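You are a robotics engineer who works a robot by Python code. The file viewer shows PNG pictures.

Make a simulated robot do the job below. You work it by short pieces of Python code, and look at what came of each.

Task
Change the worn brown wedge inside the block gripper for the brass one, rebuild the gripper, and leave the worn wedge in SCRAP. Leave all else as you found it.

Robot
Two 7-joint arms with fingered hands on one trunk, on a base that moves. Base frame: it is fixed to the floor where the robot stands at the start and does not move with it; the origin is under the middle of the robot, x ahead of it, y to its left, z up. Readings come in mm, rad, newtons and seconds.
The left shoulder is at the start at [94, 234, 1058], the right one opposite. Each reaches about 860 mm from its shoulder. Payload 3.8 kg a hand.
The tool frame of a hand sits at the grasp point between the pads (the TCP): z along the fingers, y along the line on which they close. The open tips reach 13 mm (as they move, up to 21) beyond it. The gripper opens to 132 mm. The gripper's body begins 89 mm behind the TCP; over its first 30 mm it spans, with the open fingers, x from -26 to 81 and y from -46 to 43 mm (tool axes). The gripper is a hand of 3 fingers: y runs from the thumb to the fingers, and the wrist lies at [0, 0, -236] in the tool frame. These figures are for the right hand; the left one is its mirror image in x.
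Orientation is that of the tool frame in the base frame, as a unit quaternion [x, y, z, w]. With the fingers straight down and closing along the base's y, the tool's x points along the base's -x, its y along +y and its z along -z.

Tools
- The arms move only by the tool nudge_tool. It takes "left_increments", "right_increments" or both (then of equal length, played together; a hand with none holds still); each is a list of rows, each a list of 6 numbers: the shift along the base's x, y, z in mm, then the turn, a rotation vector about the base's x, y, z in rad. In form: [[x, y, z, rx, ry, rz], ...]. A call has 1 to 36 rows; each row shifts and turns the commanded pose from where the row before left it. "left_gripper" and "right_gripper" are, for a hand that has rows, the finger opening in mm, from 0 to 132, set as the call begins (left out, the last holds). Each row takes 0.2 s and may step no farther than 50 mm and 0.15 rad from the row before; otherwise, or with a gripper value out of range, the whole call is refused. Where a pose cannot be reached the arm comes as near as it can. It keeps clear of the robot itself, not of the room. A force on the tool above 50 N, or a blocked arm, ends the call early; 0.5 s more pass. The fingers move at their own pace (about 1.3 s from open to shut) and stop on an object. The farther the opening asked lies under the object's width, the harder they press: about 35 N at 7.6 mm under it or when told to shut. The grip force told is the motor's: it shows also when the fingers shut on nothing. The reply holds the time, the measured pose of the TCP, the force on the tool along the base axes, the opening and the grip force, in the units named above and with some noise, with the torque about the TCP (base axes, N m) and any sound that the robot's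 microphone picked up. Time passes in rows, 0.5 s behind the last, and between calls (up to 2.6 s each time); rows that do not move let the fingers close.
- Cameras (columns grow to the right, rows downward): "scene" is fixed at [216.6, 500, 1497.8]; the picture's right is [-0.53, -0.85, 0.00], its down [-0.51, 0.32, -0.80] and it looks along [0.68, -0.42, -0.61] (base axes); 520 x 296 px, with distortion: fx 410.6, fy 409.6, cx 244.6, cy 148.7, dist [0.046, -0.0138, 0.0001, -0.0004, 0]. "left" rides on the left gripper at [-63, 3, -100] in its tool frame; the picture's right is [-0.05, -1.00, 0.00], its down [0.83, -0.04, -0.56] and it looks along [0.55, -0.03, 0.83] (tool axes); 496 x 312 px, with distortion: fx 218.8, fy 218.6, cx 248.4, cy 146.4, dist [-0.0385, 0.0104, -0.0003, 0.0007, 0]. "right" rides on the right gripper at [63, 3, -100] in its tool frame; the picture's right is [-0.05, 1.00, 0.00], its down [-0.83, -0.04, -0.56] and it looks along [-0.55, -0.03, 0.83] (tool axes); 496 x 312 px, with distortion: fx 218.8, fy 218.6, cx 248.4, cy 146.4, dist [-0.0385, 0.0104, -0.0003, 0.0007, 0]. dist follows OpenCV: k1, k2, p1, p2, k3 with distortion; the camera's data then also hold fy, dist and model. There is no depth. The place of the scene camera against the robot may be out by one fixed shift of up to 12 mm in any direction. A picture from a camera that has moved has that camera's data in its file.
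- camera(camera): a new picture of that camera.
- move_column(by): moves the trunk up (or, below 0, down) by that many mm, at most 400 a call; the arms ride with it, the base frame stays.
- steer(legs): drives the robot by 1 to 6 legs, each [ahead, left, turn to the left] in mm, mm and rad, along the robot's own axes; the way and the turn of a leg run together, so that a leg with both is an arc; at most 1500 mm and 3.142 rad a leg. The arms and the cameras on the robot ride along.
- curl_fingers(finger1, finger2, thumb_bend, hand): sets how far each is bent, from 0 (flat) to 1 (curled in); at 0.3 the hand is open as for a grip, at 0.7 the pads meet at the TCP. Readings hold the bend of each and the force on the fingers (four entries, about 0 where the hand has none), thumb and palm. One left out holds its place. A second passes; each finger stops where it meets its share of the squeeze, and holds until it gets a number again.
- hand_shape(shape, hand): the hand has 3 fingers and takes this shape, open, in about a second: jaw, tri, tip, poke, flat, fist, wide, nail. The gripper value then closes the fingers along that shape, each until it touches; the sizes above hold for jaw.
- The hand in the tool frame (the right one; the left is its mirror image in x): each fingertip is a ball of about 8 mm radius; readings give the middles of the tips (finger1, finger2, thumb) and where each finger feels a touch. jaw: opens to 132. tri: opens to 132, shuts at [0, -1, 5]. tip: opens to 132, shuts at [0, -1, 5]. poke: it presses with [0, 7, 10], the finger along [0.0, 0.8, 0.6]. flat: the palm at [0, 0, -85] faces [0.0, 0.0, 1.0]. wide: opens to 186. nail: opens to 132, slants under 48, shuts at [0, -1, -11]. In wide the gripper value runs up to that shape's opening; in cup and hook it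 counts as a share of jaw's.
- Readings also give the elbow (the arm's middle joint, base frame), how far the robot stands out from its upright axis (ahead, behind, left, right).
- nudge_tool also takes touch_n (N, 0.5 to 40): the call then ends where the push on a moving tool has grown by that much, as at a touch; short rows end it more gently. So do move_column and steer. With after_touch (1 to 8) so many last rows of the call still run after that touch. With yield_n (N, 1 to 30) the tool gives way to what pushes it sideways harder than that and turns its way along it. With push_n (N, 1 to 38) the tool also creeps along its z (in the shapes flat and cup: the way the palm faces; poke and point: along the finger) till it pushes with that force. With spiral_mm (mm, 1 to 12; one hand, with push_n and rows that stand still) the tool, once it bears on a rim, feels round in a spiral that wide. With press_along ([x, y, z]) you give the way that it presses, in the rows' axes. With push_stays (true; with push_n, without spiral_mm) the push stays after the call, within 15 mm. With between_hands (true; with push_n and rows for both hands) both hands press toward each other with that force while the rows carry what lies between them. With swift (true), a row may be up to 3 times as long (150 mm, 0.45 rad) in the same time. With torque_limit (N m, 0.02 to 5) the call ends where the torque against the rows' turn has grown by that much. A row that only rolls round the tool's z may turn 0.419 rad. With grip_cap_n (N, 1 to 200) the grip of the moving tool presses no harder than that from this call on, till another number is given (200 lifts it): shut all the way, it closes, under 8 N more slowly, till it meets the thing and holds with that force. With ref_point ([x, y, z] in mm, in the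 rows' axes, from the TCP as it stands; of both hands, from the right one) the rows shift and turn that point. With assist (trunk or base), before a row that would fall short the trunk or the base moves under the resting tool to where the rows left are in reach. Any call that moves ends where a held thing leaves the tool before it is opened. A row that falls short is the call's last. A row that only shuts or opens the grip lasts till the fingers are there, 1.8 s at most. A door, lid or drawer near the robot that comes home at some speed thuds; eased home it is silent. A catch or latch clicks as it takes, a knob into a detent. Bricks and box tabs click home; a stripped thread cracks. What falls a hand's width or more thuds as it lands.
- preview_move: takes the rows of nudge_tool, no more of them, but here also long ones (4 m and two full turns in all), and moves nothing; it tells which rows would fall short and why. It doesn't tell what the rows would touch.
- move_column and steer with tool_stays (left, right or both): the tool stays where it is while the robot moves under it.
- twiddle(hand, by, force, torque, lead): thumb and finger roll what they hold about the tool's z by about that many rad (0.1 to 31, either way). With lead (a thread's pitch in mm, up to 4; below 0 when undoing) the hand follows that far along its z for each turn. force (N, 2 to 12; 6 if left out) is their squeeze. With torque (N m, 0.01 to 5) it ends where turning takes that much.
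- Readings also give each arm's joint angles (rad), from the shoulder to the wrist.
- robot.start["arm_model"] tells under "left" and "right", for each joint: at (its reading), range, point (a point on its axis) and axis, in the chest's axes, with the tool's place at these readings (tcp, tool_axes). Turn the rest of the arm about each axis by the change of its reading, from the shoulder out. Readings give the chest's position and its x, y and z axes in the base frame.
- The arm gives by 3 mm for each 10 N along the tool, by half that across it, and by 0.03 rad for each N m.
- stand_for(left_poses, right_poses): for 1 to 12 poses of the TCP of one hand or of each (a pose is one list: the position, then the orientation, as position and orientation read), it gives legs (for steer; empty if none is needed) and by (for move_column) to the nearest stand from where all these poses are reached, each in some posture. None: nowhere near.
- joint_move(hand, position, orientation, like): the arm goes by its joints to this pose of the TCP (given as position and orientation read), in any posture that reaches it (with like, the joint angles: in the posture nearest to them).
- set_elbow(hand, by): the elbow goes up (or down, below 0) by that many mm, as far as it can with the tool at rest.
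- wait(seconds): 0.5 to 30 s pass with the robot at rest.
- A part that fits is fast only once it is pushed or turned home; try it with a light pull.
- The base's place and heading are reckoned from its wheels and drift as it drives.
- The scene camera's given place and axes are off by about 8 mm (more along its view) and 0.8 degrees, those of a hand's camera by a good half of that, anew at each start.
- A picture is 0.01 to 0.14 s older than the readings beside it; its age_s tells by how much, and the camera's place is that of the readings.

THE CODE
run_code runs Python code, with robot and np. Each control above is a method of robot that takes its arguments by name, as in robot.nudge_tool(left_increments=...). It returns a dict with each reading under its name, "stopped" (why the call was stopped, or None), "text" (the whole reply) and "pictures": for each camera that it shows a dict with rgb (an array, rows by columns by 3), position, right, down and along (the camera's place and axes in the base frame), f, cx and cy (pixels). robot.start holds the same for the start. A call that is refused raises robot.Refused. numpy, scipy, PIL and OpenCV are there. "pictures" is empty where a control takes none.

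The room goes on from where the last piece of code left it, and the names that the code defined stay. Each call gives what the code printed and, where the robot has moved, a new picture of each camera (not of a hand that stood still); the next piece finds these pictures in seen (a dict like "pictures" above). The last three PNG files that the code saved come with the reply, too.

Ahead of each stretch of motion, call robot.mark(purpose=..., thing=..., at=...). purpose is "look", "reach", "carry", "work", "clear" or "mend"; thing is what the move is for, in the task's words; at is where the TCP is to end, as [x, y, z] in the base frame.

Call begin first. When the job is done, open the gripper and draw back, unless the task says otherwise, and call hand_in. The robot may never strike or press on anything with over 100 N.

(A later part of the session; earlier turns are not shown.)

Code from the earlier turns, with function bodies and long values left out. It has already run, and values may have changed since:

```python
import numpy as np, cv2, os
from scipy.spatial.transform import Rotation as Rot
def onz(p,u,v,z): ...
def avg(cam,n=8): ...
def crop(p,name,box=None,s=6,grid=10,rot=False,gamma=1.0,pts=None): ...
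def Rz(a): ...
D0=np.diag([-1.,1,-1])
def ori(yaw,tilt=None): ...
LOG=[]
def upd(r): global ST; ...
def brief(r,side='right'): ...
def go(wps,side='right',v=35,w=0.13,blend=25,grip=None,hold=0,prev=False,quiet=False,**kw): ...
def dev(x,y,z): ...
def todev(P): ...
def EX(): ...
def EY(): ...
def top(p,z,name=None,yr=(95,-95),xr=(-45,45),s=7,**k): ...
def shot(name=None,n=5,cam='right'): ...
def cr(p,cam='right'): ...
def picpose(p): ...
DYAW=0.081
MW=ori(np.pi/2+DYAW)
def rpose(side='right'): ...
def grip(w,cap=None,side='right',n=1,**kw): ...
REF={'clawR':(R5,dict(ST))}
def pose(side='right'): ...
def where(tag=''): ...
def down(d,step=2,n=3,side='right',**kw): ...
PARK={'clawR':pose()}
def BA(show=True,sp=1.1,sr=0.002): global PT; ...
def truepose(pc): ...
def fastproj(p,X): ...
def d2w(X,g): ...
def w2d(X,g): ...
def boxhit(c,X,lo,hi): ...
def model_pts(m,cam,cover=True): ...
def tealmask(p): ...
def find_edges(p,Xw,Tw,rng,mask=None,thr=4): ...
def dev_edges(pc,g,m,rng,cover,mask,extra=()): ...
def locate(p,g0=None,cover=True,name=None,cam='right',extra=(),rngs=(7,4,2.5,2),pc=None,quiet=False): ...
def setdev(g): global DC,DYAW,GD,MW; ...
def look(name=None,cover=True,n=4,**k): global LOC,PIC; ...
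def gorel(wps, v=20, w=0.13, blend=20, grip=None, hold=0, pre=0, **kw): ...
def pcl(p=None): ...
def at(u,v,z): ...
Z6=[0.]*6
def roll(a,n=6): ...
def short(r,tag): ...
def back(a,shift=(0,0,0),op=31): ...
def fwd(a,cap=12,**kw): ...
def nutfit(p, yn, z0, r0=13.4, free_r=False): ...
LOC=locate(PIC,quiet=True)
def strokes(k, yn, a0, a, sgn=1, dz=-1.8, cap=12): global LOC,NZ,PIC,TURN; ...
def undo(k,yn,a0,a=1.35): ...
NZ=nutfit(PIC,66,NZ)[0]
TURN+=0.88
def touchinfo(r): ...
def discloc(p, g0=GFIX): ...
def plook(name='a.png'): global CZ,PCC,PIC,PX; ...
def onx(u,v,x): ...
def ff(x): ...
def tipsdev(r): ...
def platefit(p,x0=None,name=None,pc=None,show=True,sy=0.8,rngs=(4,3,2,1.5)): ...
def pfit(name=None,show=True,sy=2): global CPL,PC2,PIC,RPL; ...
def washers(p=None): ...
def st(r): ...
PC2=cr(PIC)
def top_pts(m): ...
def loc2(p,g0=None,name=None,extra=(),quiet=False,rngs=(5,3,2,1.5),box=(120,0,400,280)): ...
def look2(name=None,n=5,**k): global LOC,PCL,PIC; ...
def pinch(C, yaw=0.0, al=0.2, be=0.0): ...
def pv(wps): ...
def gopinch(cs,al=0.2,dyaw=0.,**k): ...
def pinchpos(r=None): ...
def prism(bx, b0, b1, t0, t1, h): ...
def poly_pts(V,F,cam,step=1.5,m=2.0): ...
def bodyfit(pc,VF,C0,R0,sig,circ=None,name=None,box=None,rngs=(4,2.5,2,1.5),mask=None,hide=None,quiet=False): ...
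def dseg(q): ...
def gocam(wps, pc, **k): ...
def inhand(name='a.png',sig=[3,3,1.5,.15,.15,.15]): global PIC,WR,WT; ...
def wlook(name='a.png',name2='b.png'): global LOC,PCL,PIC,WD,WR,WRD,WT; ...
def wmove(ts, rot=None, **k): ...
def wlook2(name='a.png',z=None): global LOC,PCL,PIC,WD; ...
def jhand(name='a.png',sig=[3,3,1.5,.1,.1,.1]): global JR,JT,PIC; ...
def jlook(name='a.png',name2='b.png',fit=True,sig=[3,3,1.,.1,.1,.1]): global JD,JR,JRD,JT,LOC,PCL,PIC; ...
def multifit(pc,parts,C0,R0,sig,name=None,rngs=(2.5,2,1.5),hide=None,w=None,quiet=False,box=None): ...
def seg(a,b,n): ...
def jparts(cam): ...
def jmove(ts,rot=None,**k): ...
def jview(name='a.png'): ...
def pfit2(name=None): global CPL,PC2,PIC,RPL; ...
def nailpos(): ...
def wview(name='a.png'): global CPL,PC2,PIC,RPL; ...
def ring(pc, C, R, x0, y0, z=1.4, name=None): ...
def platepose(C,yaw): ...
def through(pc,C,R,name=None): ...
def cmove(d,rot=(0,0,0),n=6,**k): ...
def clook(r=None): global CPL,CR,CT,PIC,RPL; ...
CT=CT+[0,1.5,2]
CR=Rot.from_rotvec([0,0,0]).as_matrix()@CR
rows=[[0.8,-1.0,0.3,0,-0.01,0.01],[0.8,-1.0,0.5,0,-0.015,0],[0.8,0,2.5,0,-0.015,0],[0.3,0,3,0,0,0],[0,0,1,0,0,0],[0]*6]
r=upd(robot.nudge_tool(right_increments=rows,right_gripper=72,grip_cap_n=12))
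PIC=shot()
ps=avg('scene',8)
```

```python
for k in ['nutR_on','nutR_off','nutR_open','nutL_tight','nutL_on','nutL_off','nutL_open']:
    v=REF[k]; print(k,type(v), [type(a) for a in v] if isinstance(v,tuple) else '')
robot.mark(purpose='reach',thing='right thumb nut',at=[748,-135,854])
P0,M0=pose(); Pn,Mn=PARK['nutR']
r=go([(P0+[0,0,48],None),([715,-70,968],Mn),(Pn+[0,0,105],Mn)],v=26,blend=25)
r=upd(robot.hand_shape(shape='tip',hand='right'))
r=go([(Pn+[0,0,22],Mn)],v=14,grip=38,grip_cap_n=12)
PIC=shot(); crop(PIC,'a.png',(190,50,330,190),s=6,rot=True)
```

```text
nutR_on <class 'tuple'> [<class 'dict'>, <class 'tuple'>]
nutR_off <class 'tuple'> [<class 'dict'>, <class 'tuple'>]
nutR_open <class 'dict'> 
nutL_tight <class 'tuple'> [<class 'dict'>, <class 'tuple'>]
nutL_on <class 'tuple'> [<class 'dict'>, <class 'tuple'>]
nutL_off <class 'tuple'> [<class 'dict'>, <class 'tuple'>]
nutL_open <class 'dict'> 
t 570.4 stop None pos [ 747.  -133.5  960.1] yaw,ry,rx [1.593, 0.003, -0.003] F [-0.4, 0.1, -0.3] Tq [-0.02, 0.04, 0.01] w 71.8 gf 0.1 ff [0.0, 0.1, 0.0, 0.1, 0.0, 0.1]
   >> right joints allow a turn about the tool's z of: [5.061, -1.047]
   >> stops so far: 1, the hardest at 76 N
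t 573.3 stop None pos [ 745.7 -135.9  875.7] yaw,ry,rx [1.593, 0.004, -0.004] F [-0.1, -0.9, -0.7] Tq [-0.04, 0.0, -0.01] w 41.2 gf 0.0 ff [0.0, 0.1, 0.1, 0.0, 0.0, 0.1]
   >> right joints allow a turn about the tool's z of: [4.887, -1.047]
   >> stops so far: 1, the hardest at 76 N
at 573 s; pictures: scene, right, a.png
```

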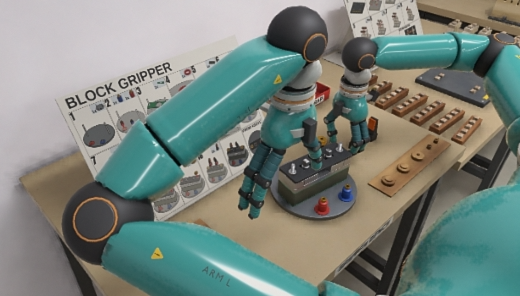

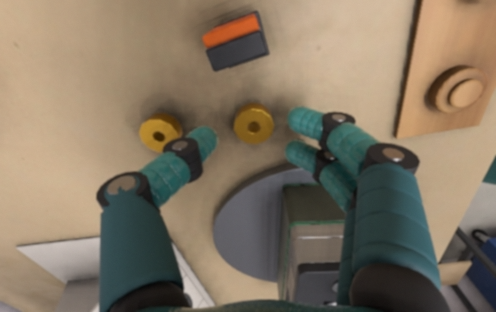

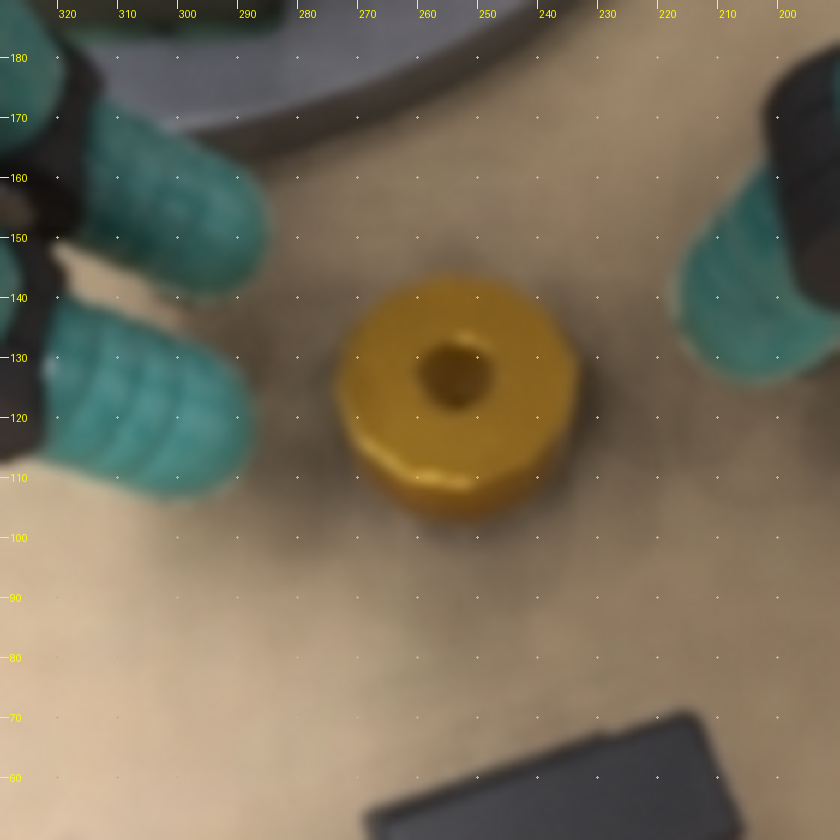

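```python
pc=cr(PIC); c=onz(pc,253.7,127,856.8); P,M=truepose(pc); print(c,P)
def nutgrab(c,pc,Mn):
    global PIC
    r=gocam([(np.r_[c[:2]+[-0.3,0],855.0],Mn)],pc,v=6,touch_n=3)
    PIC=shot(); crop(PIC,'a.png',(200,80,320,190),s=6,rot=True)
    r=grip(0,cap=12,n=3); print(r.get('right_touch'))
    PIC=shot(); crop(PIC,'b.png',(200,80,320,190),s=6,rot=True)
nutgrab(c,pc,Mn)
crop(REF['nutR_off'][0],'c.png',(200,80,320,190),s=6,rot=True)
for k in ['nutR_on','nutR_off','nutL_tight','nutL_on','nutL_off']:
    L=REF[k][1]; print(k,[np.round(a,2).tolist() if np.ndim(a)==1 else '' for a in L], w2d(L[1],L[0]) if len(L)==3 else '')
```

```text
[ 747.51 -137.13  856.8 ] [ 746.96 -137.44  874.95]
t 574.8 stop None pos [ 746.3 -135.6  856.8] yaw,ry,rx [1.599, 0.0, 0.003] F [-0.7, 0.7, -0.2] Tq [-0.01, -0.02, 0.0] w 37.5 gf 0.2 ff [0.0, 0.1, 0.0, 0.0, 0.0, 0.0]
   >> right joints allow a turn about the tool's z of: [4.887, -1.047]
   >> stops so far: 1, the hardest at 76 N
t 576.5 stop None pos [ 746.1 -135.8  856.4] yaw,ry,rx [1.599, 0.0, 0.003] F [-0.2, -0.1, -0.5] Tq [0.0, -0.05, 0.0] w 15.7 gf 9.2 ff [4.0, 4.3, 0.1, 0.1, 8.8, 0.0]
   >> right joints allow a turn about the tool's z of: [4.887, -1.047]
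   >> stops so far: 1, the hardest at 76 N
   tips [[11.9, 15.6, 5.4], [-11.6, 16.8, 5.7], [-0.3, -16.5, 4.4]]
[[6.5, 11.7, 5.6], [-7.3, 14.1, 5.7], [0.5, -10.7, 3.8]]
nutR_on [[695.22, -1.78, -0.22, 0.02], [697.38, -68.33, 943.88], ''] [  0.85 -66.58 944.09]
nutR_off [[695.14, -1.6, -0.42, 0.02], [695.81, -68.49, 961.68], ''] [ -0.64 -66.88 962.1 ]
nutL_tight [[694.74, -3.01, 2.67, 0.02], [693.47, 63.29, 942.56], ''] [ -0.1   66.31 939.89]
nutL_on [[696.82, -3.45, 1.46, 0.02], [696.46, 62.22, 945.03], ''] [  1.22  65.66 943.57]
nutL_off [[695.11, -2.01, 0.95, 0.02], [693.19, 63.8, 962.86], ''] [ -0.54  65.84 961.91]
at 576 s; pictures: scene, right, a.png, b.png, c.png
```

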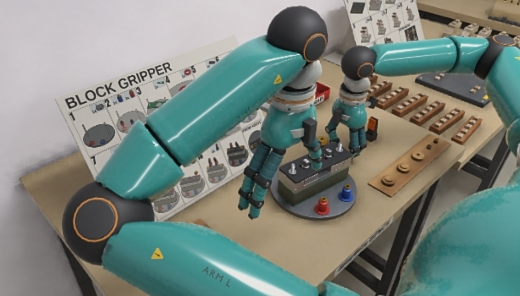

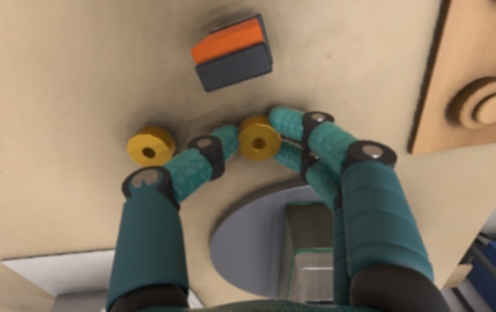

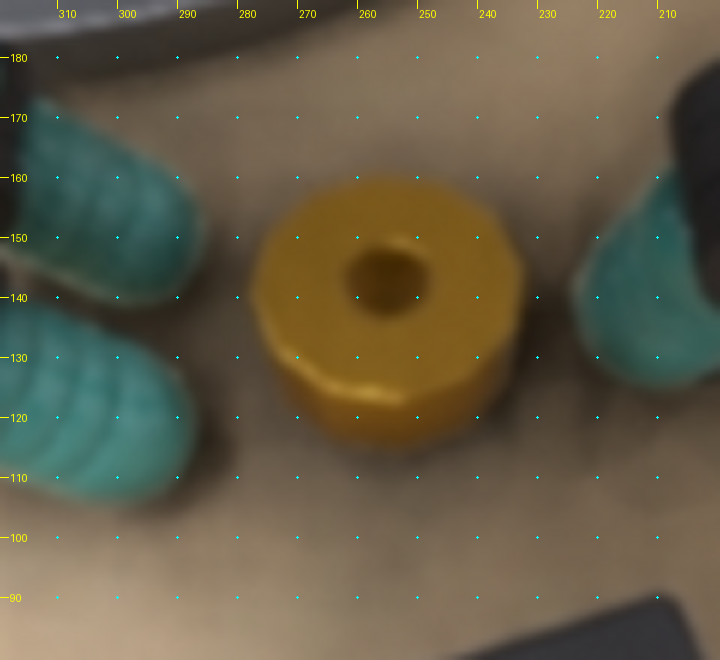

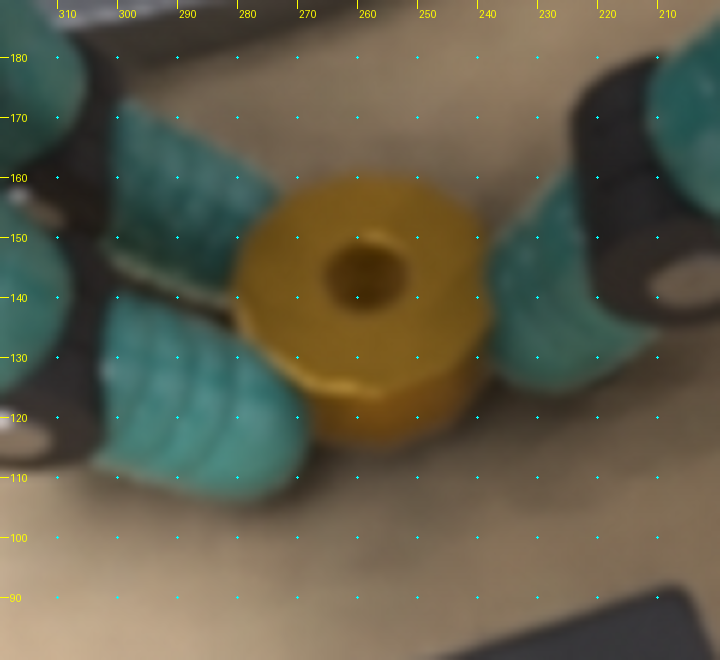

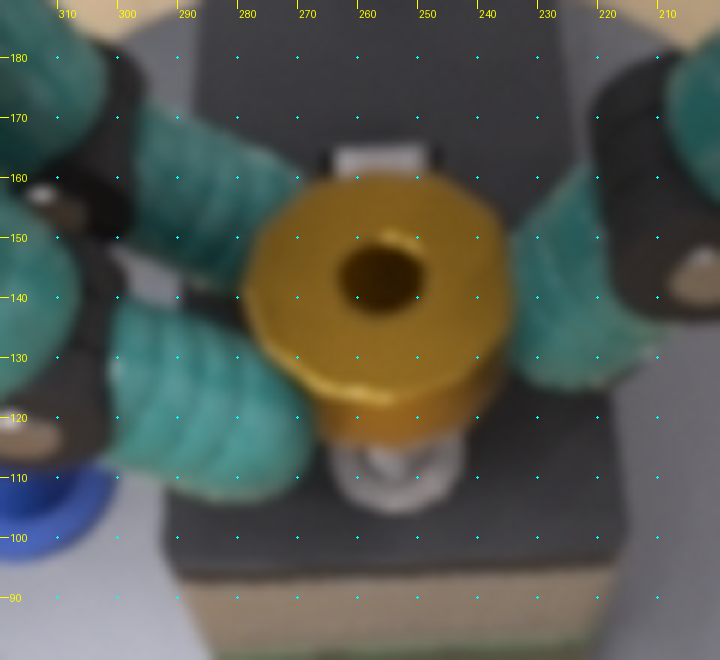

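```python
def holefit(p):
    # pixel centre of the nut's dark hole
    a=p['rgbf']; sub=a[130:158,244:272].mean(2); sub=cv2.resize(sub,None,fx=8,fy=8,interpolation=cv2.INTER_CUBIC)
    th=(sub.min()+np.median(sub))/2; k=(sub<th).astype(np.uint8); n,lab,s_,ce=cv2.connectedComponentsWithStats(k)
    j=np.argmin([np.hypot(*(ce[i]-112)) for i in range(1,n)])+1
    return np.array([244,130])+(ce[j]+.5)/8-.5
def nutin(p,zt=-1.8):
    pc=cr(p); P,M=truepose(pc); uv=holefit(p); q=onz(pc,uv[0],uv[1],P[2]-zt); return M.T@(q-P),uv
print('ref',nutin(REF['nutR_off'][0]),nutin(REF['nutL_off'][0]),nutin(REF['nutR_on'][0]),'now',nutin(PIC))
robot.mark(purpose='carry',thing='right thumb nut',at=[698,-68,944])
P0,M0=pose(); NT=nutin(PIC)[0]
tg=dev(0,-66,968)-MW@NT
r=go([(P0+[0,0,60],None),([735,-112,972],MW),(tg+[0,0,8],MW),(tg,MW)],v=22,blend=25); print(r['right_fingertips'])
def nlook(name='a.png'):
    global NT,ND
    look(None); NT,uv=nutin(PIC); g,P,M=LOC; ND=w2d(P+M@(NT+[0,0,16.2]),g); print('   nut bottom centre in device',ND,'in tool',NT,uv)
    crop(PIC,name,(200,80,320,190),s=7,rot=True,gamma=0.8)
nlook()
```

```text
ref (array([ 0.02,  0.36, -1.8 ]), array([255.91, 142.84])) (array([-0.46,  1.55, -1.81]), array([257.97, 143.47])) (array([-1.84,  0.64, -1.79]), array([256.46, 145.47])) now (array([-0.32,  1.9 , -1.8 ]), array([258.56, 143.23]))
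t 578.9 stop None pos [700.8 -68.6 965.3] yaw,ry,rx [1.591, 0.0, 0.003] F [0.2, -0.7, 0.0] Tq [-0.01, -0.04, -0.01] w 16.1 gf 12.1 ff [5.2, 6.0, 0.1, 0.1, 11.2, 0.1]
   >> right joints allow a turn about the tool's z of: [4.887, -1.222]
   >> stops so far: 1, the hardest at 76 N
[[11.9, 15.6, 5.4], [-11.8, 16.5, 5.3], [-0.3, -16.5, 4.4]]
device [696.289, -2.382, -0.023, 0.019] n [24, 47, 3, 14] med res 0.09 | TCP in device [  4.75 -68.04 965.49] rot [-0.001, -0.0, -0.002]
   nut bottom centre in device [  2.81 -67.71 951.09] in tool [-0.33  1.95 -1.8 ] [258.64 143.25]
at 579 s; pictures: scene, right, a.png
```

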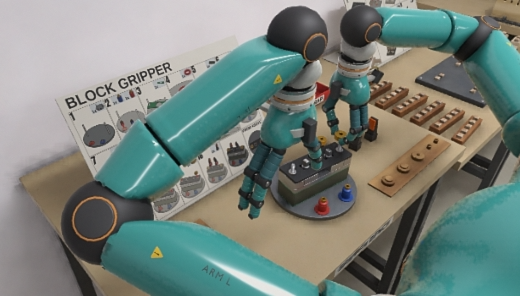

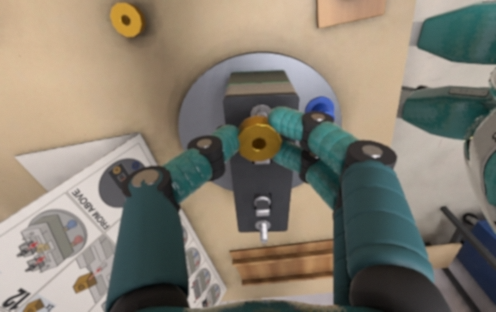

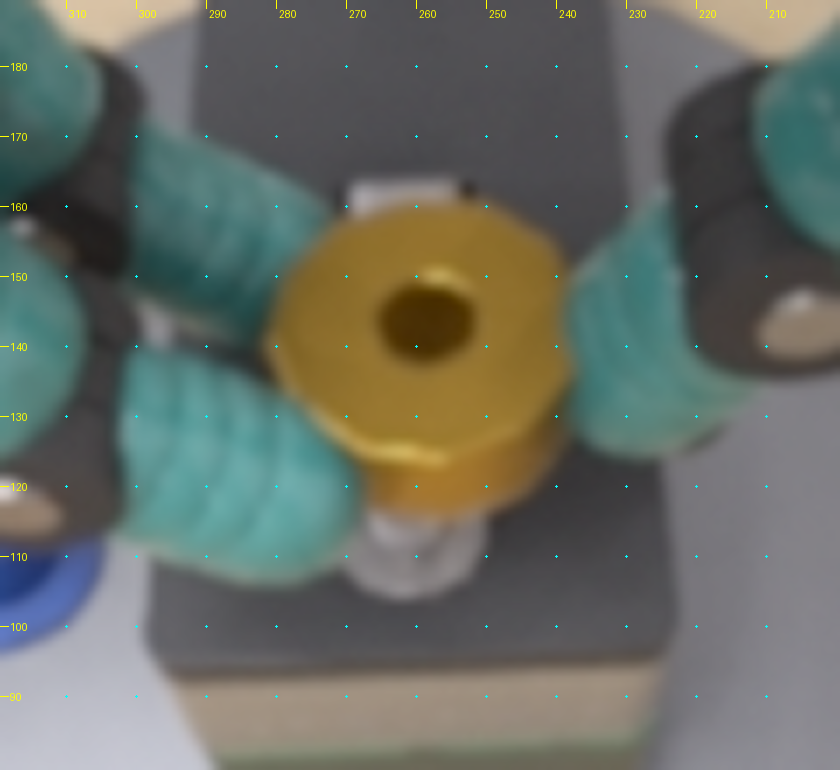

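```python
def nmove(ts,yaw=0.,**k):
    g,P,M=LOC; M1=ori(np.pi/2+g[3]+yaw)
    return gorel([(w2d(d2w(np.array(t,float),g)-M1@(NT+[0,0,16.2]),g),M1) for t in ts],**k)
r=nmove([(0,-66.2,945.5)],v=2.5); nlook()
```

```text
t 580.1 stop None pos [696.2 -66.8 959. ] yaw,ry,rx [1.591, 0.0, 0.003] F [0.9, 0.1, -0.7] Tq [-0.04, -0.03, 0.01] w 16.1 gf 11.7 ff [5.3, 6.1, 0.0, 0.0, 11.2, 0.1]
   >> right joints allow a turn about the tool's z of: [4.712, -1.396]
   >> stops so far: 1, the hardest at 76 N
device [694.554, -1.946, 0.323, 0.02] n [26, 48, 3, 14] med res 0.08 | TCP in device [  1.62 -66.11 960.17] rot [0.001, 0.001, -0.002]
   nut bottom centre in device [ -0.29 -65.72 945.77] in tool [-0.37  1.9  -1.8 ] [258.57 143.3 ]
at 580 s; pictures: scene, right, a.png
```

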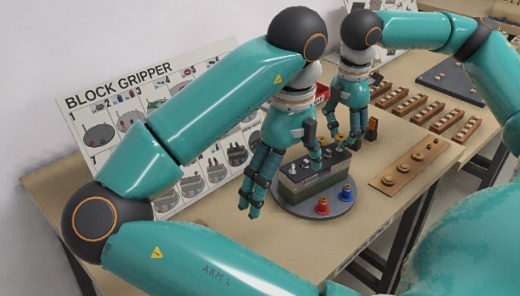

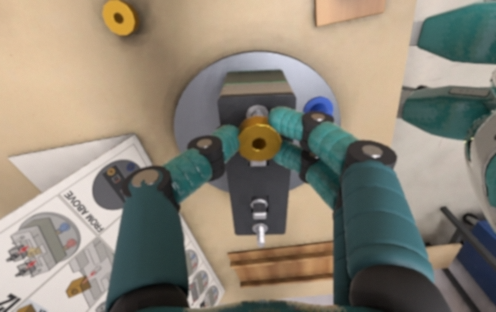

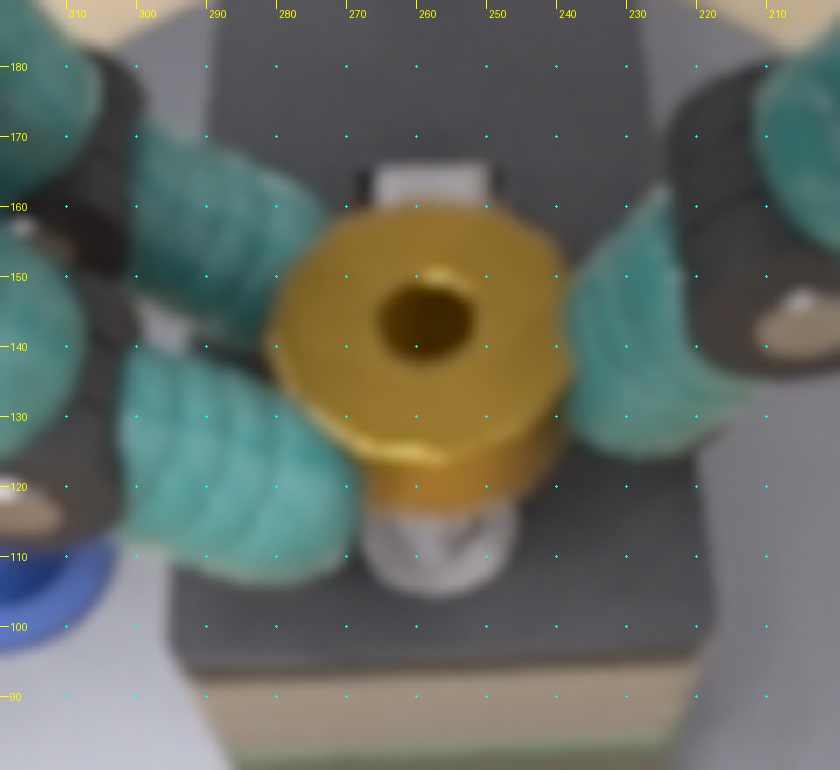

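```python
r=nmove([(0,-66.1,943),(0,-66.1,927.5)],v=1.6,blend=1,touch_n=3.5); print(r['right_fingertips'],r.get('right_touch')); nlook()
```

```text
t 581.2 stop stopped in row 3 (right hand): the force on the tool changed by as much as was asked; the commanded pose now lies on the row's line, as far along as the tool got pos [696.2 -66.6 958.7] yaw,ry,rx [1.591, 0.0, 0.003] F [-1.4, -0.4, 1.4] Tq [-0.01, 0.01, -0.01] w 16.2 gf 11.6 ff [6.3, 6.0, 0.1, 0.1, 12.0, 0.0]
   >> right joints allow a turn about the tool's z of: [4.712, -1.396]
   >> stops so far: 1, the hardest at 76 N
   >> stopped in row 3 (right hand): the force on the tool changed by as much as was asked; the commanded pose now lies on the row's line, as far along as the tool got
[[11.9, 15.6, 5.4], [-11.8, 16.5, 5.3], [-0.3, -16.5, 4.4]] [[8.3, 11.4, 5.5], [-7.5, 13.4, 4.5], [-0.3, -10.6, 4.9]]
device [694.653, -1.942, 0.282, 0.021] n [26, 49, 3, 14] med res 0.08 | TCP in device [  1.49 -65.91 959.81] rot [0.002, 0.001, -0.003]
   nut bottom centre in device [ -0.33 -65.23 945.41] in tool [-0.65  1.8  -1.8 ] [258.41 143.71]
at 581 s; pictures: scene, a.png
```

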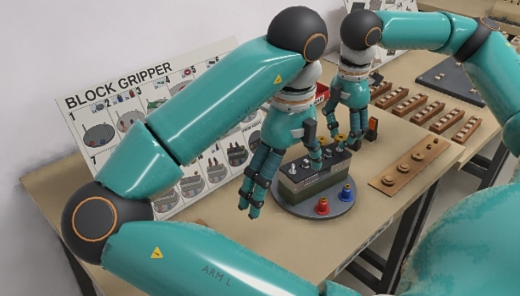

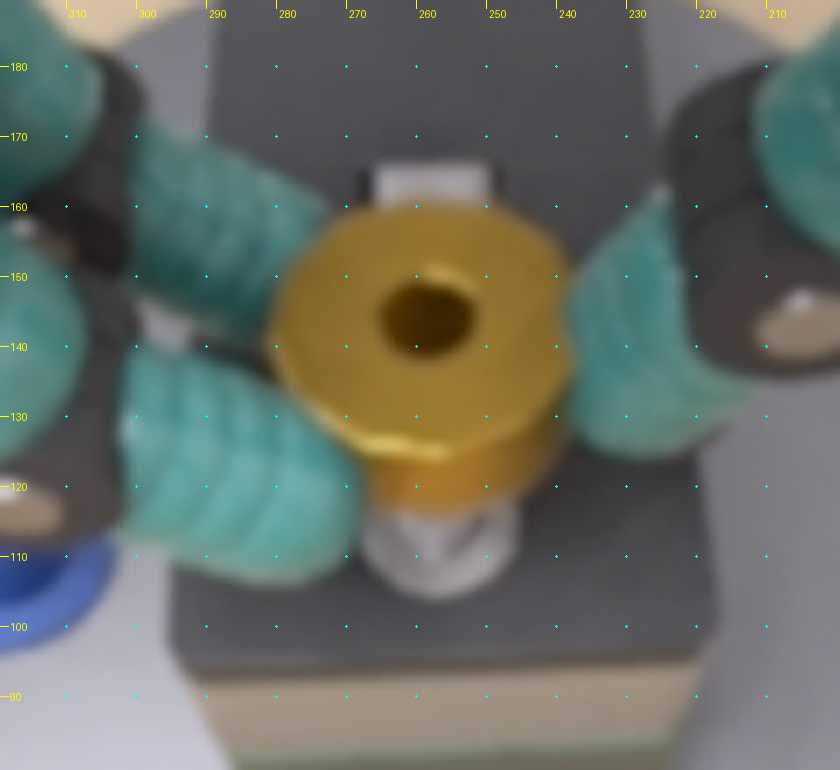

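```python
import inspect
nlook('a.png')
from PIL import Image
Image.fromarray(PIC['rgb']).resize((992,624),Image.LANCZOS).save('b.png')
s=shot(cam='scene'); Image.fromarray(s['rgb']).resize((1560,888),Image.LANCZOS).save('c.png')
print(list(REF.keys())); print(PARK)
for r in LOG[-3:]: brief(r)
```

```text
device [694.639, -1.937, 0.281, 0.02] n [26, 49, 3, 14] med res 0.08 | TCP in device [  1.51 -65.91 959.81] rot [0.002, 0.001, -0.002]
   nut bottom centre in device [ -0.31 -65.23 945.41] in tool [-0.65  1.81 -1.8 ] [258.42 143.72]
['clawR', 'clawR_park', 'clawR_open', 'clawL', 'clawL_park', 'clawL_open', 'nutR_on', 'nutR_off', 'nutR_open', 'nutL_tight', 'nutL_on', 'nutL_off', 'nutL_open', 'cover_pre', 'cover_on', 'cover_off', 'cover_air', 'cover_parked', 'jawL_seat', 'jawL_grip', 'jawL_park', 'wedge_air', 'scrap', 'brass_bench', 'jaw_bench', 'rebuilt_open']
{'clawR': (array([ 760.61, -250.67,  855.85]), array([[ 0.08, -1.  , -0.  ],
       [-1.  , -0.08, -0.  ],
       [-0.  ,  0.  , -1.  ]])), 'clawL': (array([ 755.38, -184.59,  853.96]), array([[ 0.08, -1.  , -0.  ],
       [-1.  , -0.08, -0.  ],
       [ 0.  ,  0.  , -1.  ]])), 'nutR': (array([ 747.84, -135.63,  854.15]), array([[ 0.02, -1.  , -0.  ],
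       [-1.  , -0.02, -0.  ],
       [ 0.  ,  0.  , -1.  ]])), 'nutL': (array([ 815.87, -130.05,  854.72]), array([[ 0.02, -1.  , -0.  ],
       [-1.  , -0.02, -0.  ],
       [ 0.  ,  0.  , -1.  ]])), 'jawL': (array([ 696.39, -151.9 ,  876.89]), array([[-1.  , -0.02,  0.  ],
       [-0.02,  1.  , -0.  ],
       [-0.  , -0.  , -1.  ]]))}
t 578.9 stop None pos [700.8 -68.6 965.3] yaw,ry,rx [1.591, 0.0, 0.003] F [0.2, -0.7, 0.0] Tq [-0.01, -0.04, -0.01] w 16.1 gf 12.1 ff [5.2, 6.0, 0.1, 0.1, 11.2, 0.1]
   >> right joints allow a turn about the tool's z of: [4.887, -1.222]
   >> stops so far: 1, the hardest at 76 N
t 580.1 stop None pos [696.2 -66.8 959. ] yaw,ry,rx [1.591, 0.0, 0.003] F [0.9, 0.1, -0.7] Tq [-0.04, -0.03, 0.01] w 16.1 gf 11.7 ff [5.3, 6.1, 0.0, 0.0, 11.2, 0.1]
   >> right joints allow a turn about the tool's z of: [4.712, -1.396]
   >> stops so far: 1, the hardest at 76 N
t 581.2 stop stopped in row 3 (right hand): the force on the tool changed by as much as was asked; the commanded pose now lies on the row's line, as far along as the tool got pos [696.2 -66.6 958.7] yaw,ry,rx [1.591, 0.0, 0.003] F [-1.4, -0.4, 1.4] Tq [-0.01, 0.01, -0.01] w 16.2 gf 11.6 ff [6.3, 6.0, 0.1, 0.1, 12.0, 0.0]
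   >> right joints allow a turn about the tool's z of: [4.712, -1.396]
   >> stops so far: 1, the hardest at 76 N
   >> stopped in row 3 (right hand): the force on the tool changed by as much as was asked; the commanded pose now lies on the row's line, as far along as the tool got
at 581 s; pictures: a.png, b.png, c.png
```

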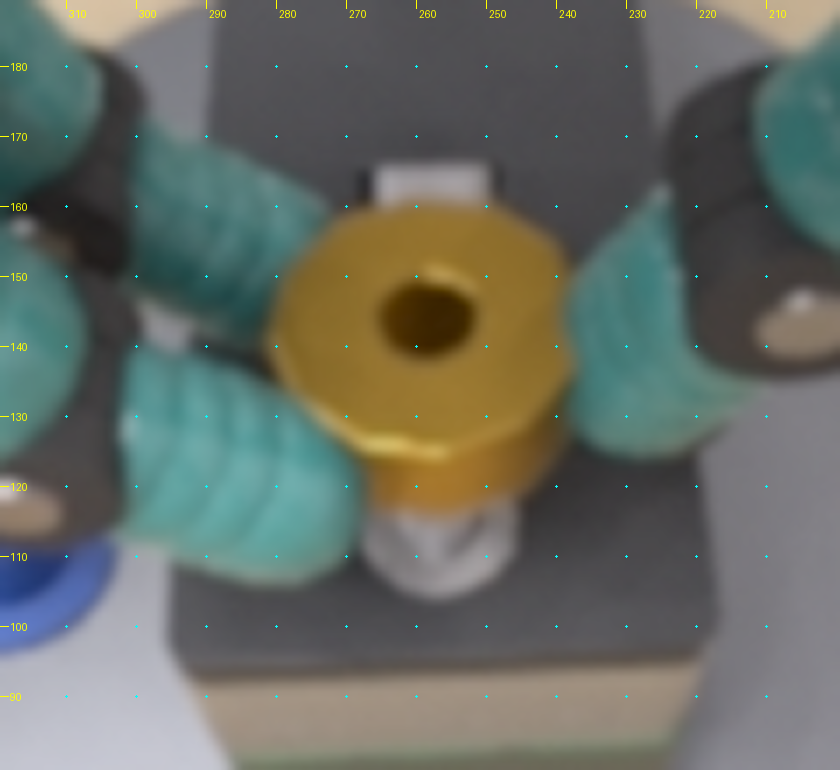

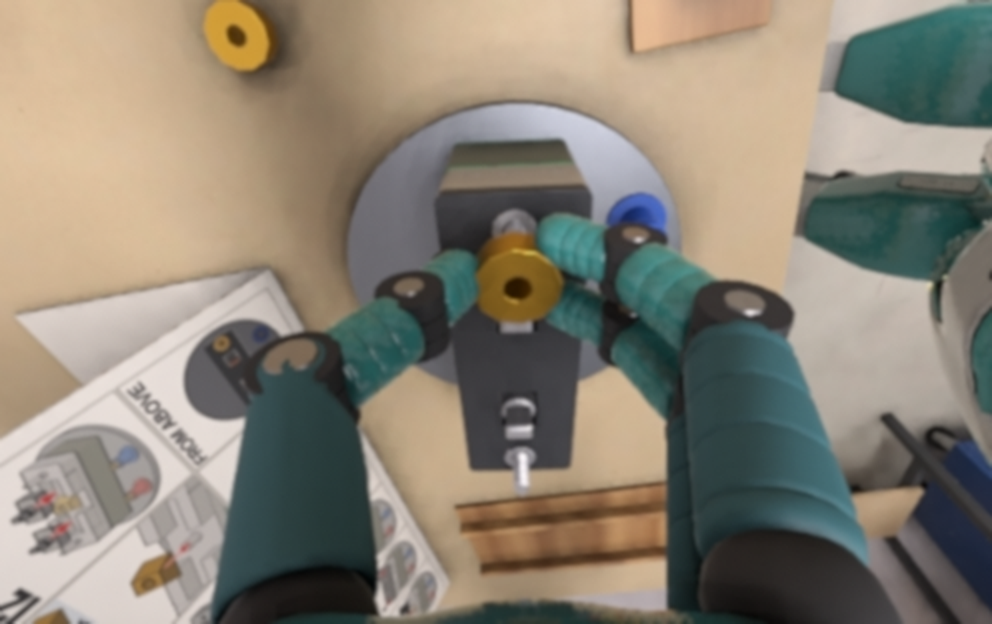

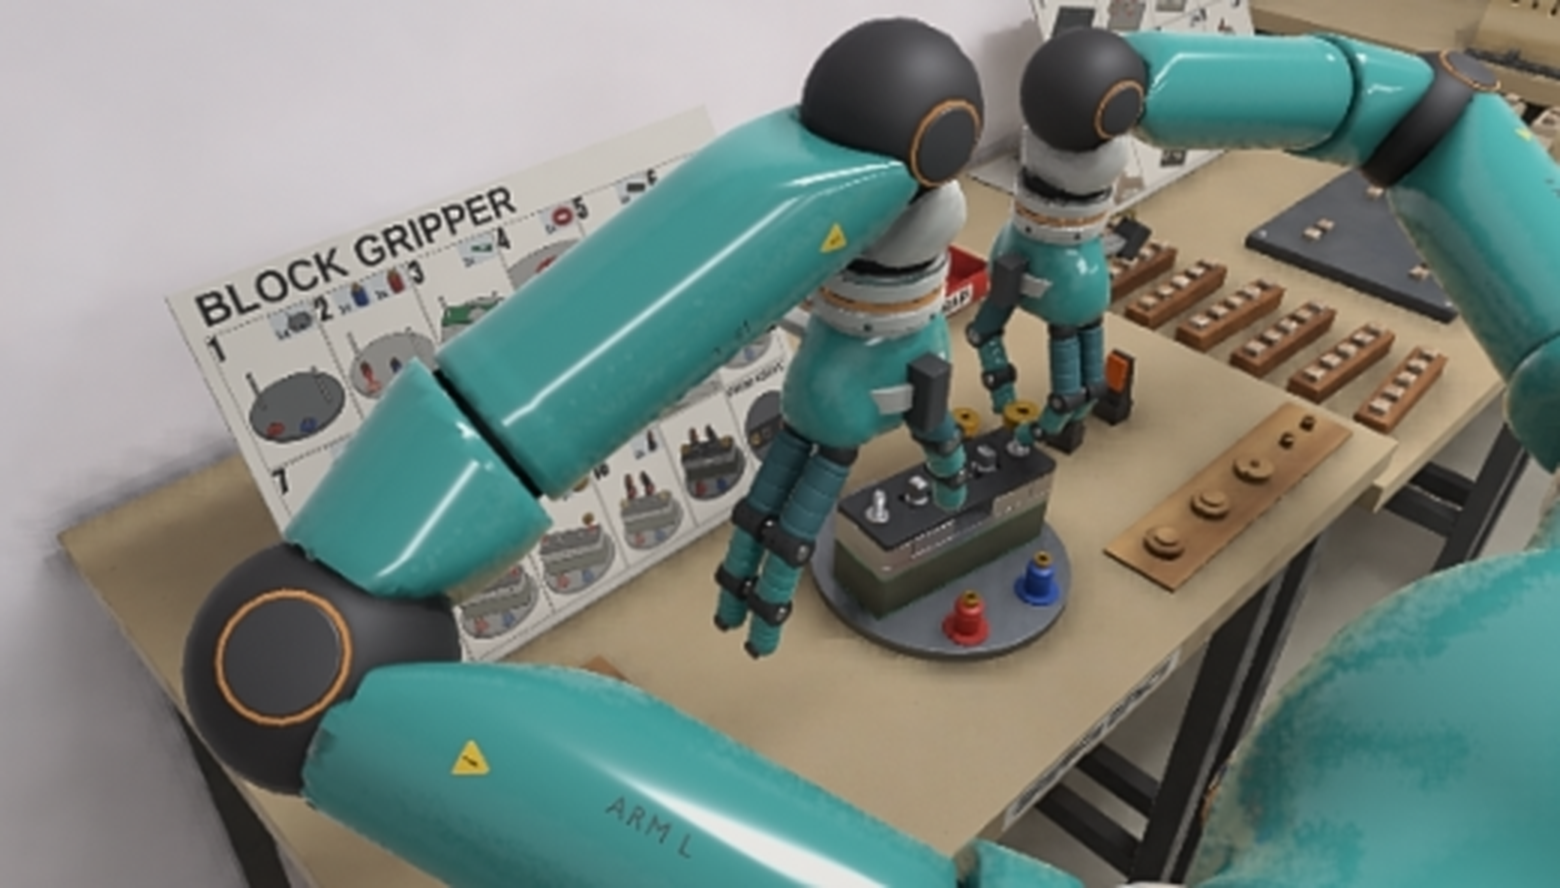

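```python
robot.mark(purpose='carry',thing='right thumb nut',at=[696,-68,944])
r=upd(robot.nudge_tool(right_increments=[[-0.8,-0.7,0,0,0,0]]+[[0,0,-2,0,0,0]]*8,touch_n=4)); brief(r)
nlook('a.png')
```

```text
t 583.6 stop stopped in row 9 (right hand): the force on the tool changed by as much as was asked; the commanded pose now lies on the row's line, as far along as the tool got pos [695.9 -68.5 944.6] yaw,ry,rx [1.591, 0.0, 0.003] F [-0.3, -0.9, 0.5] Tq [-0.02, 0.0, -0.02] w 16.1 gf 10.2 ff [5.5, 5.5, 0.0, 0.0, 9.4, 0.0]
   >> right joints allow a turn about the tool's z of: [4.712, -1.396]
   >> stops so far: 1, the hardest at 76 N
   >> stopped in row 9 (right hand): the force on the tool changed by as much as was asked; the commanded pose now lies on the row's line, as far along as the tool got
device [696.197, -2.382, -0.056, 0.019] n [26, 53, 4, 9] med res 0.11 | TCP in device [  1.16 -67.72 945.78] rot [0.002, 0.0, -0.001]
   nut bottom centre in device [ -1.   -65.4  931.38] in tool [-2.29  2.16 -1.8 ] [259.07 146.02]
at 584 s; pictures: scene, right, a.png
```

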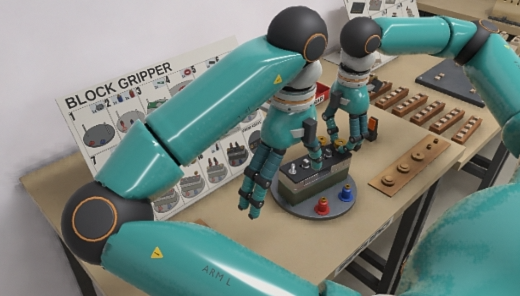

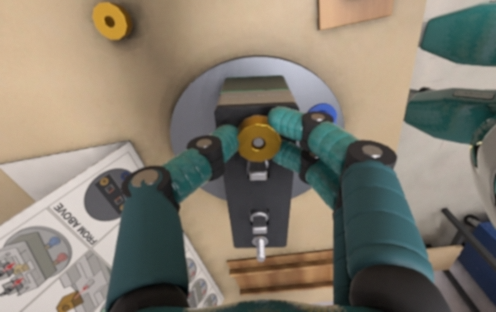

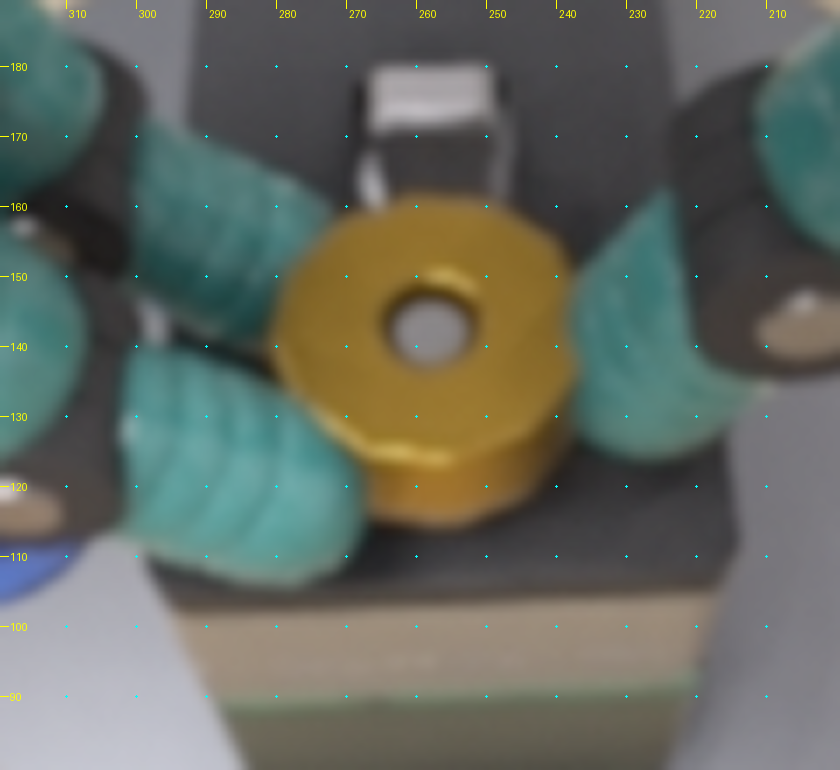

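```python
print(nutfit(PIC,-66,946), nutfit(PIC,-66.5,946))
for k in ['nutR_on','nutR_off','nutR_open','nutL_tight','nutL_on','nutL_off']:
    v=REF[k]; print(k,type(v), (list(v.keys()) if isinstance(v,dict) else [type(x) for x in v]))
print(TURN,NZ)
print(LOG[-1]['text'])
```

```text
[945.4  13.4] [946.03  13.4 ]
nutR_on <class 'tuple'> [<class 'dict'>, <class 'tuple'>]
nutR_off <class 'tuple'> [<class 'dict'>, <class 'tuple'>]
nutR_open <class 'dict'> ['position', 'right', 'down', 'along', 'f', 'cx', 'cy', 'fy', 'dist', 'model', 'age_s', 'rgb', 'rgbf', 'tool']
nutL_tight <class 'tuple'> [<class 'dict'>, <class 'tuple'>]
nutL_on <class 'tuple'> [<class 'dict'>, <class 'tuple'>]
nutL_off <class 'tuple'> [<class 'dict'>, <class 'tuple'>]
30.19999999999999 945.699880735852
time_s: 583.6
left_position: [570.6, 185.2, 1047.9]
left_orientation: [-0.077, 0.997, 0.001, 0.0]
left_wrist_force: [0.5, 0.9, 0.1]
left_wrist_torque: [0.02, -0.02, -0.02]
left_gripper_width: 131.9
left_gripper_force: 0.0
left_shape: jaw
left_bend: [0.3, 0.3, 0.3]
left_finger forces: [0.1, 0.1, 0.0, 0.0, 0.1, 0.0]
left_fingertips: [[-11.7, 73.4, 5.1], [12.0, 74.5, 5.1], [0.0, -74.4, 4.4]]
left_joint angles: [2.154, 1.035, -0.752, 2.084, -1.012, 2.0, 0.152]
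left_elbow: [546.0, 448.9, 1149.0]
right_position: [695.9, -68.5, 944.6]
right_orientation: [0.714, -0.7, -0.001, -0.001]
right_wrist_force: [-0.3, -0.9, 0.5]
right_wrist_torque: [-0.02, 0.0, -0.02]
right_gripper_width: 16.1
right_gripper_force: 10.2
right_shape: tip
right_bend: [0.66, 0.65, 0.65]
right_finger forces: [5.5, 5.5, 0.0, 0.0, 9.4, 0.0]
right_fingertips: [[11.9, 15.6, 5.4], [-11.8, 16.5, 5.3], [-0.3, -16.5, 4.4]]
right_touch: [[7.5, 10.8, 4.7], [-6.5, 13.2, 4.7], [0.4, -11.0, 4.3]]
right_joint angles: [2.03, 1.218, -1.063, 2.039, 1.859, -1.751, -1.679]
right_elbow: [641.3, -356.0, 1121.7]
right joints allow a turn about the tool's z of: [4.712, -1.396]
trunk travel left (down, up): [-352.0, 130.0]
robot x, y, heading: [239.0, 15.9, 0.153]
stands out: [501.0, 280.0, 452.0, 498.0]
chest position: [284.2, 25.3, 1052.2]
chest axes: [[0.8653, 0.1335, -0.4832], [-0.1524, 0.9883, 0.0001], [0.4776, 0.0736, 0.8755]]
stops so far: 1, the hardest at 76 N
stopped in row 9 (right hand): the force on the tool changed by as much as was asked; the commanded pose now lies on the row's line, as far along as the tool got
at 584 s; pictures: none, as the robot has not moved
```

```python
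robot.mark(purpose='work',thing='right thumb nut',at=[696,-68,941])
g,P,M=LOC
off=M@np.array([-0.4,1.9,0]); 
rows=[[0,0,-0.4,0,0,-0.09]]*2+[[0,0,-0.1,0,0,-0.09]]*3
r=upd(robot.nudge_tool(right_increments=rows,ref_point=list(map(float,off)))); brief(r)
look(None); NZ=nutfit(PIC,-66,945.5)[0]; print(NZ); TURN=-0.45
e=np.array([0,-66,NZ-1.8])-w2d(LOC[1],LOC[0]); print(e)
r=back(1.35,Rz(DYAW)@np.r_[0.7*e[:2],0.0]); brief(r)
look(None); NZ=nutfit(PIC,-66,945.5)[0]; print(NZ)
crop(PIC,'a.png',(180,60,340,220),s=6,rot=True,gamma=0.8)
```

```text
t 585.0 stop None pos [696.4 -69.1 946.2] yaw,ry,rx [1.145, 0.001, -0.003] F [1.2, -3.8, -1.2] Tq [-0.01, -0.02, 0.02] w 16.8 gf 12.0 ff [6.8, 5.0, 0.0, 0.1, 12.6, 0.0]
   >> right joints allow a turn about the tool's z of: [4.363, -1.745]
   >> stops so far: 1, the hardest at 76 N
device [696.021, -3.343, 1.282, 0.019] n [38, 32, 0, 14] med res 0.11 | TCP in device [  0.21 -67.53 944.74] rot [-0.005, 0.0, -0.447]
945.2093658906641
[-0.21  1.53 -1.33]
t 587.9 stop None pos [695.1 -68.7 946.1] yaw,ry,rx [2.496, -0.001, 0.002] F [-0.7, -0.2, -0.5] Tq [-0.01, 0.01, 0.05] w 30.3 gf 0.1 ff [0.1, 0.0, 0.0, 0.0, 0.0, 0.0]
   >> right joints allow a turn about the tool's z of: [5.585, -0.349]
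   >> stops so far: 1, the hardest at 76 N
device [694.75, -2.44, -1.125, 0.018] n [39, 25, 0, 3] med res 0.11 | TCP in device [  1.08 -66.04 946.29] rot [-0.001, 0.001, 0.906]
945.3458392971221
at 588 s; pictures: scene, right, a.png
```

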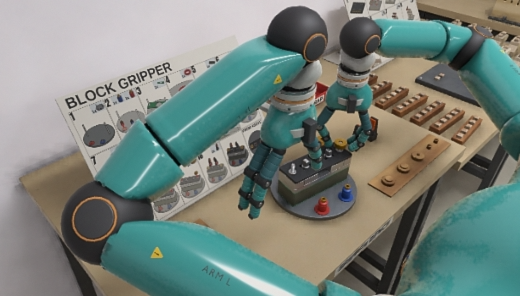

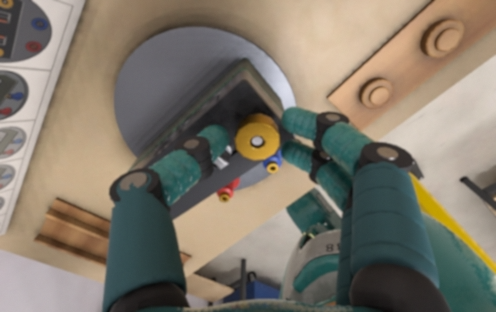

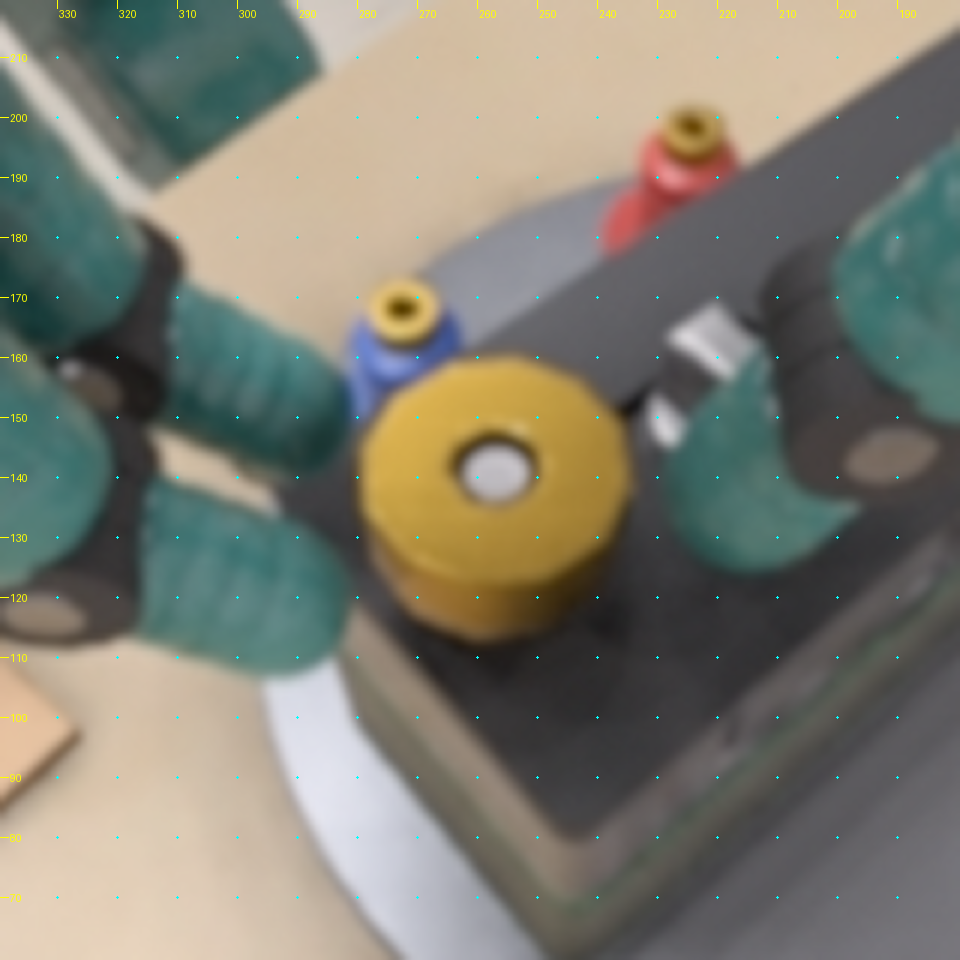

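```python
def tstroke(k,yn,a=-1.35,dz=-1.8,cap=12,tl=None,last=False):
    global NZ,TURN,LOC,PIC
    for i in range(k):
        rows=[Z6]+[[0,0,-0.3/6]+x[3:] for x in roll(a)]
        kw=dict(torque_limit=tl) if tl else {}
        r=upd(robot.nudge_tool(right_increments=rows,right_gripper=0,grip_cap_n=cap,**kw)); TURN+=a
        if r['stopped'] or 'heard' in r['text'] or abs(r['right_wrist_torque'][2])>0.09: brief(r); return False
        e=np.array([0,yn,NZ+dz+a*0.2])-w2d(LOC[1],LOC[0]); e=np.where(np.abs(e)>0.5,0.6*e,0); e[2]=0.6*e[2]+0.1
        r2=back(-a,Rz(DYAW)@e)
        PIC=shot(n=3); LOC=locate(PIC,quiet=True); setdev(LOC[0]); NZ=nutfit(PIC,yn,NZ+a*0.2)[0]
        print('turns %.2f nutz %.2f'%(TURN/6.283,NZ),'tcp',w2d(LOC[1],LOC[0]),'dev',np.round(LOC[0],3).tolist(),'F',r['right_wrist_force'],'Tz',r['right_wrist_torque'][2],'w',r['right_gripper_width'])
        if r2['stopped'] or 'heard' in r2['text']: brief(r2); return False
    return True
r=upd(robot.nudge_tool(right_increments=[[-0.5,0,-1.5,0,0,0]])); look(None)
tstroke(5,-66)
crop(PIC,'a.png',(180,60,340,220),s=6,rot=True,gamma=0.8)
```

```text
device [694.889, -2.61, 0.354, 0.015] n [38, 25, 0, 3] med res 0.10 | TCP in device [  1.15 -66.75 943.92] rot [-0.0, -0.0, 0.904]
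turns -0.29 nutz 945.06 tcp [  0.76 -66.65 943.39] dev [695.99, -2.52, -0.968, 0.02] F [1.5, -1.1, 1.0] Tz 0.0 w 18.7
turns -0.50 nutz 944.72 tcp [ -0.76 -66.09 943.52] dev [694.951, -3.025, 0.164, 0.016] F [2.8, -0.7, 1.0] Tz 0.07 w 17.8
turns -0.72 nutz 944.61 tcp [  0.71 -64.36 942.95] dev [694.708, -2.197, 0.057, 0.017] F [1.6, -1.4, 0.2] Tz 0.03 w 20.0
turns -0.93 nutz 944.48 tcp [ -0.05 -66.74 943.68] dev [694.241, -3.291, -0.104, 0.018] F [6.5, 2.1, 0.6] Tz 0.05 w 17.5
turns -1.15 nutz 944.26 tcp [ -0.45 -66.69 944.22] dev [693.747, -3.006, -0.015, 0.017] F [-1.3, 0.5, -1.9] Tz 0.04 w 19.1
at 615 s; pictures: scene, a.png
```

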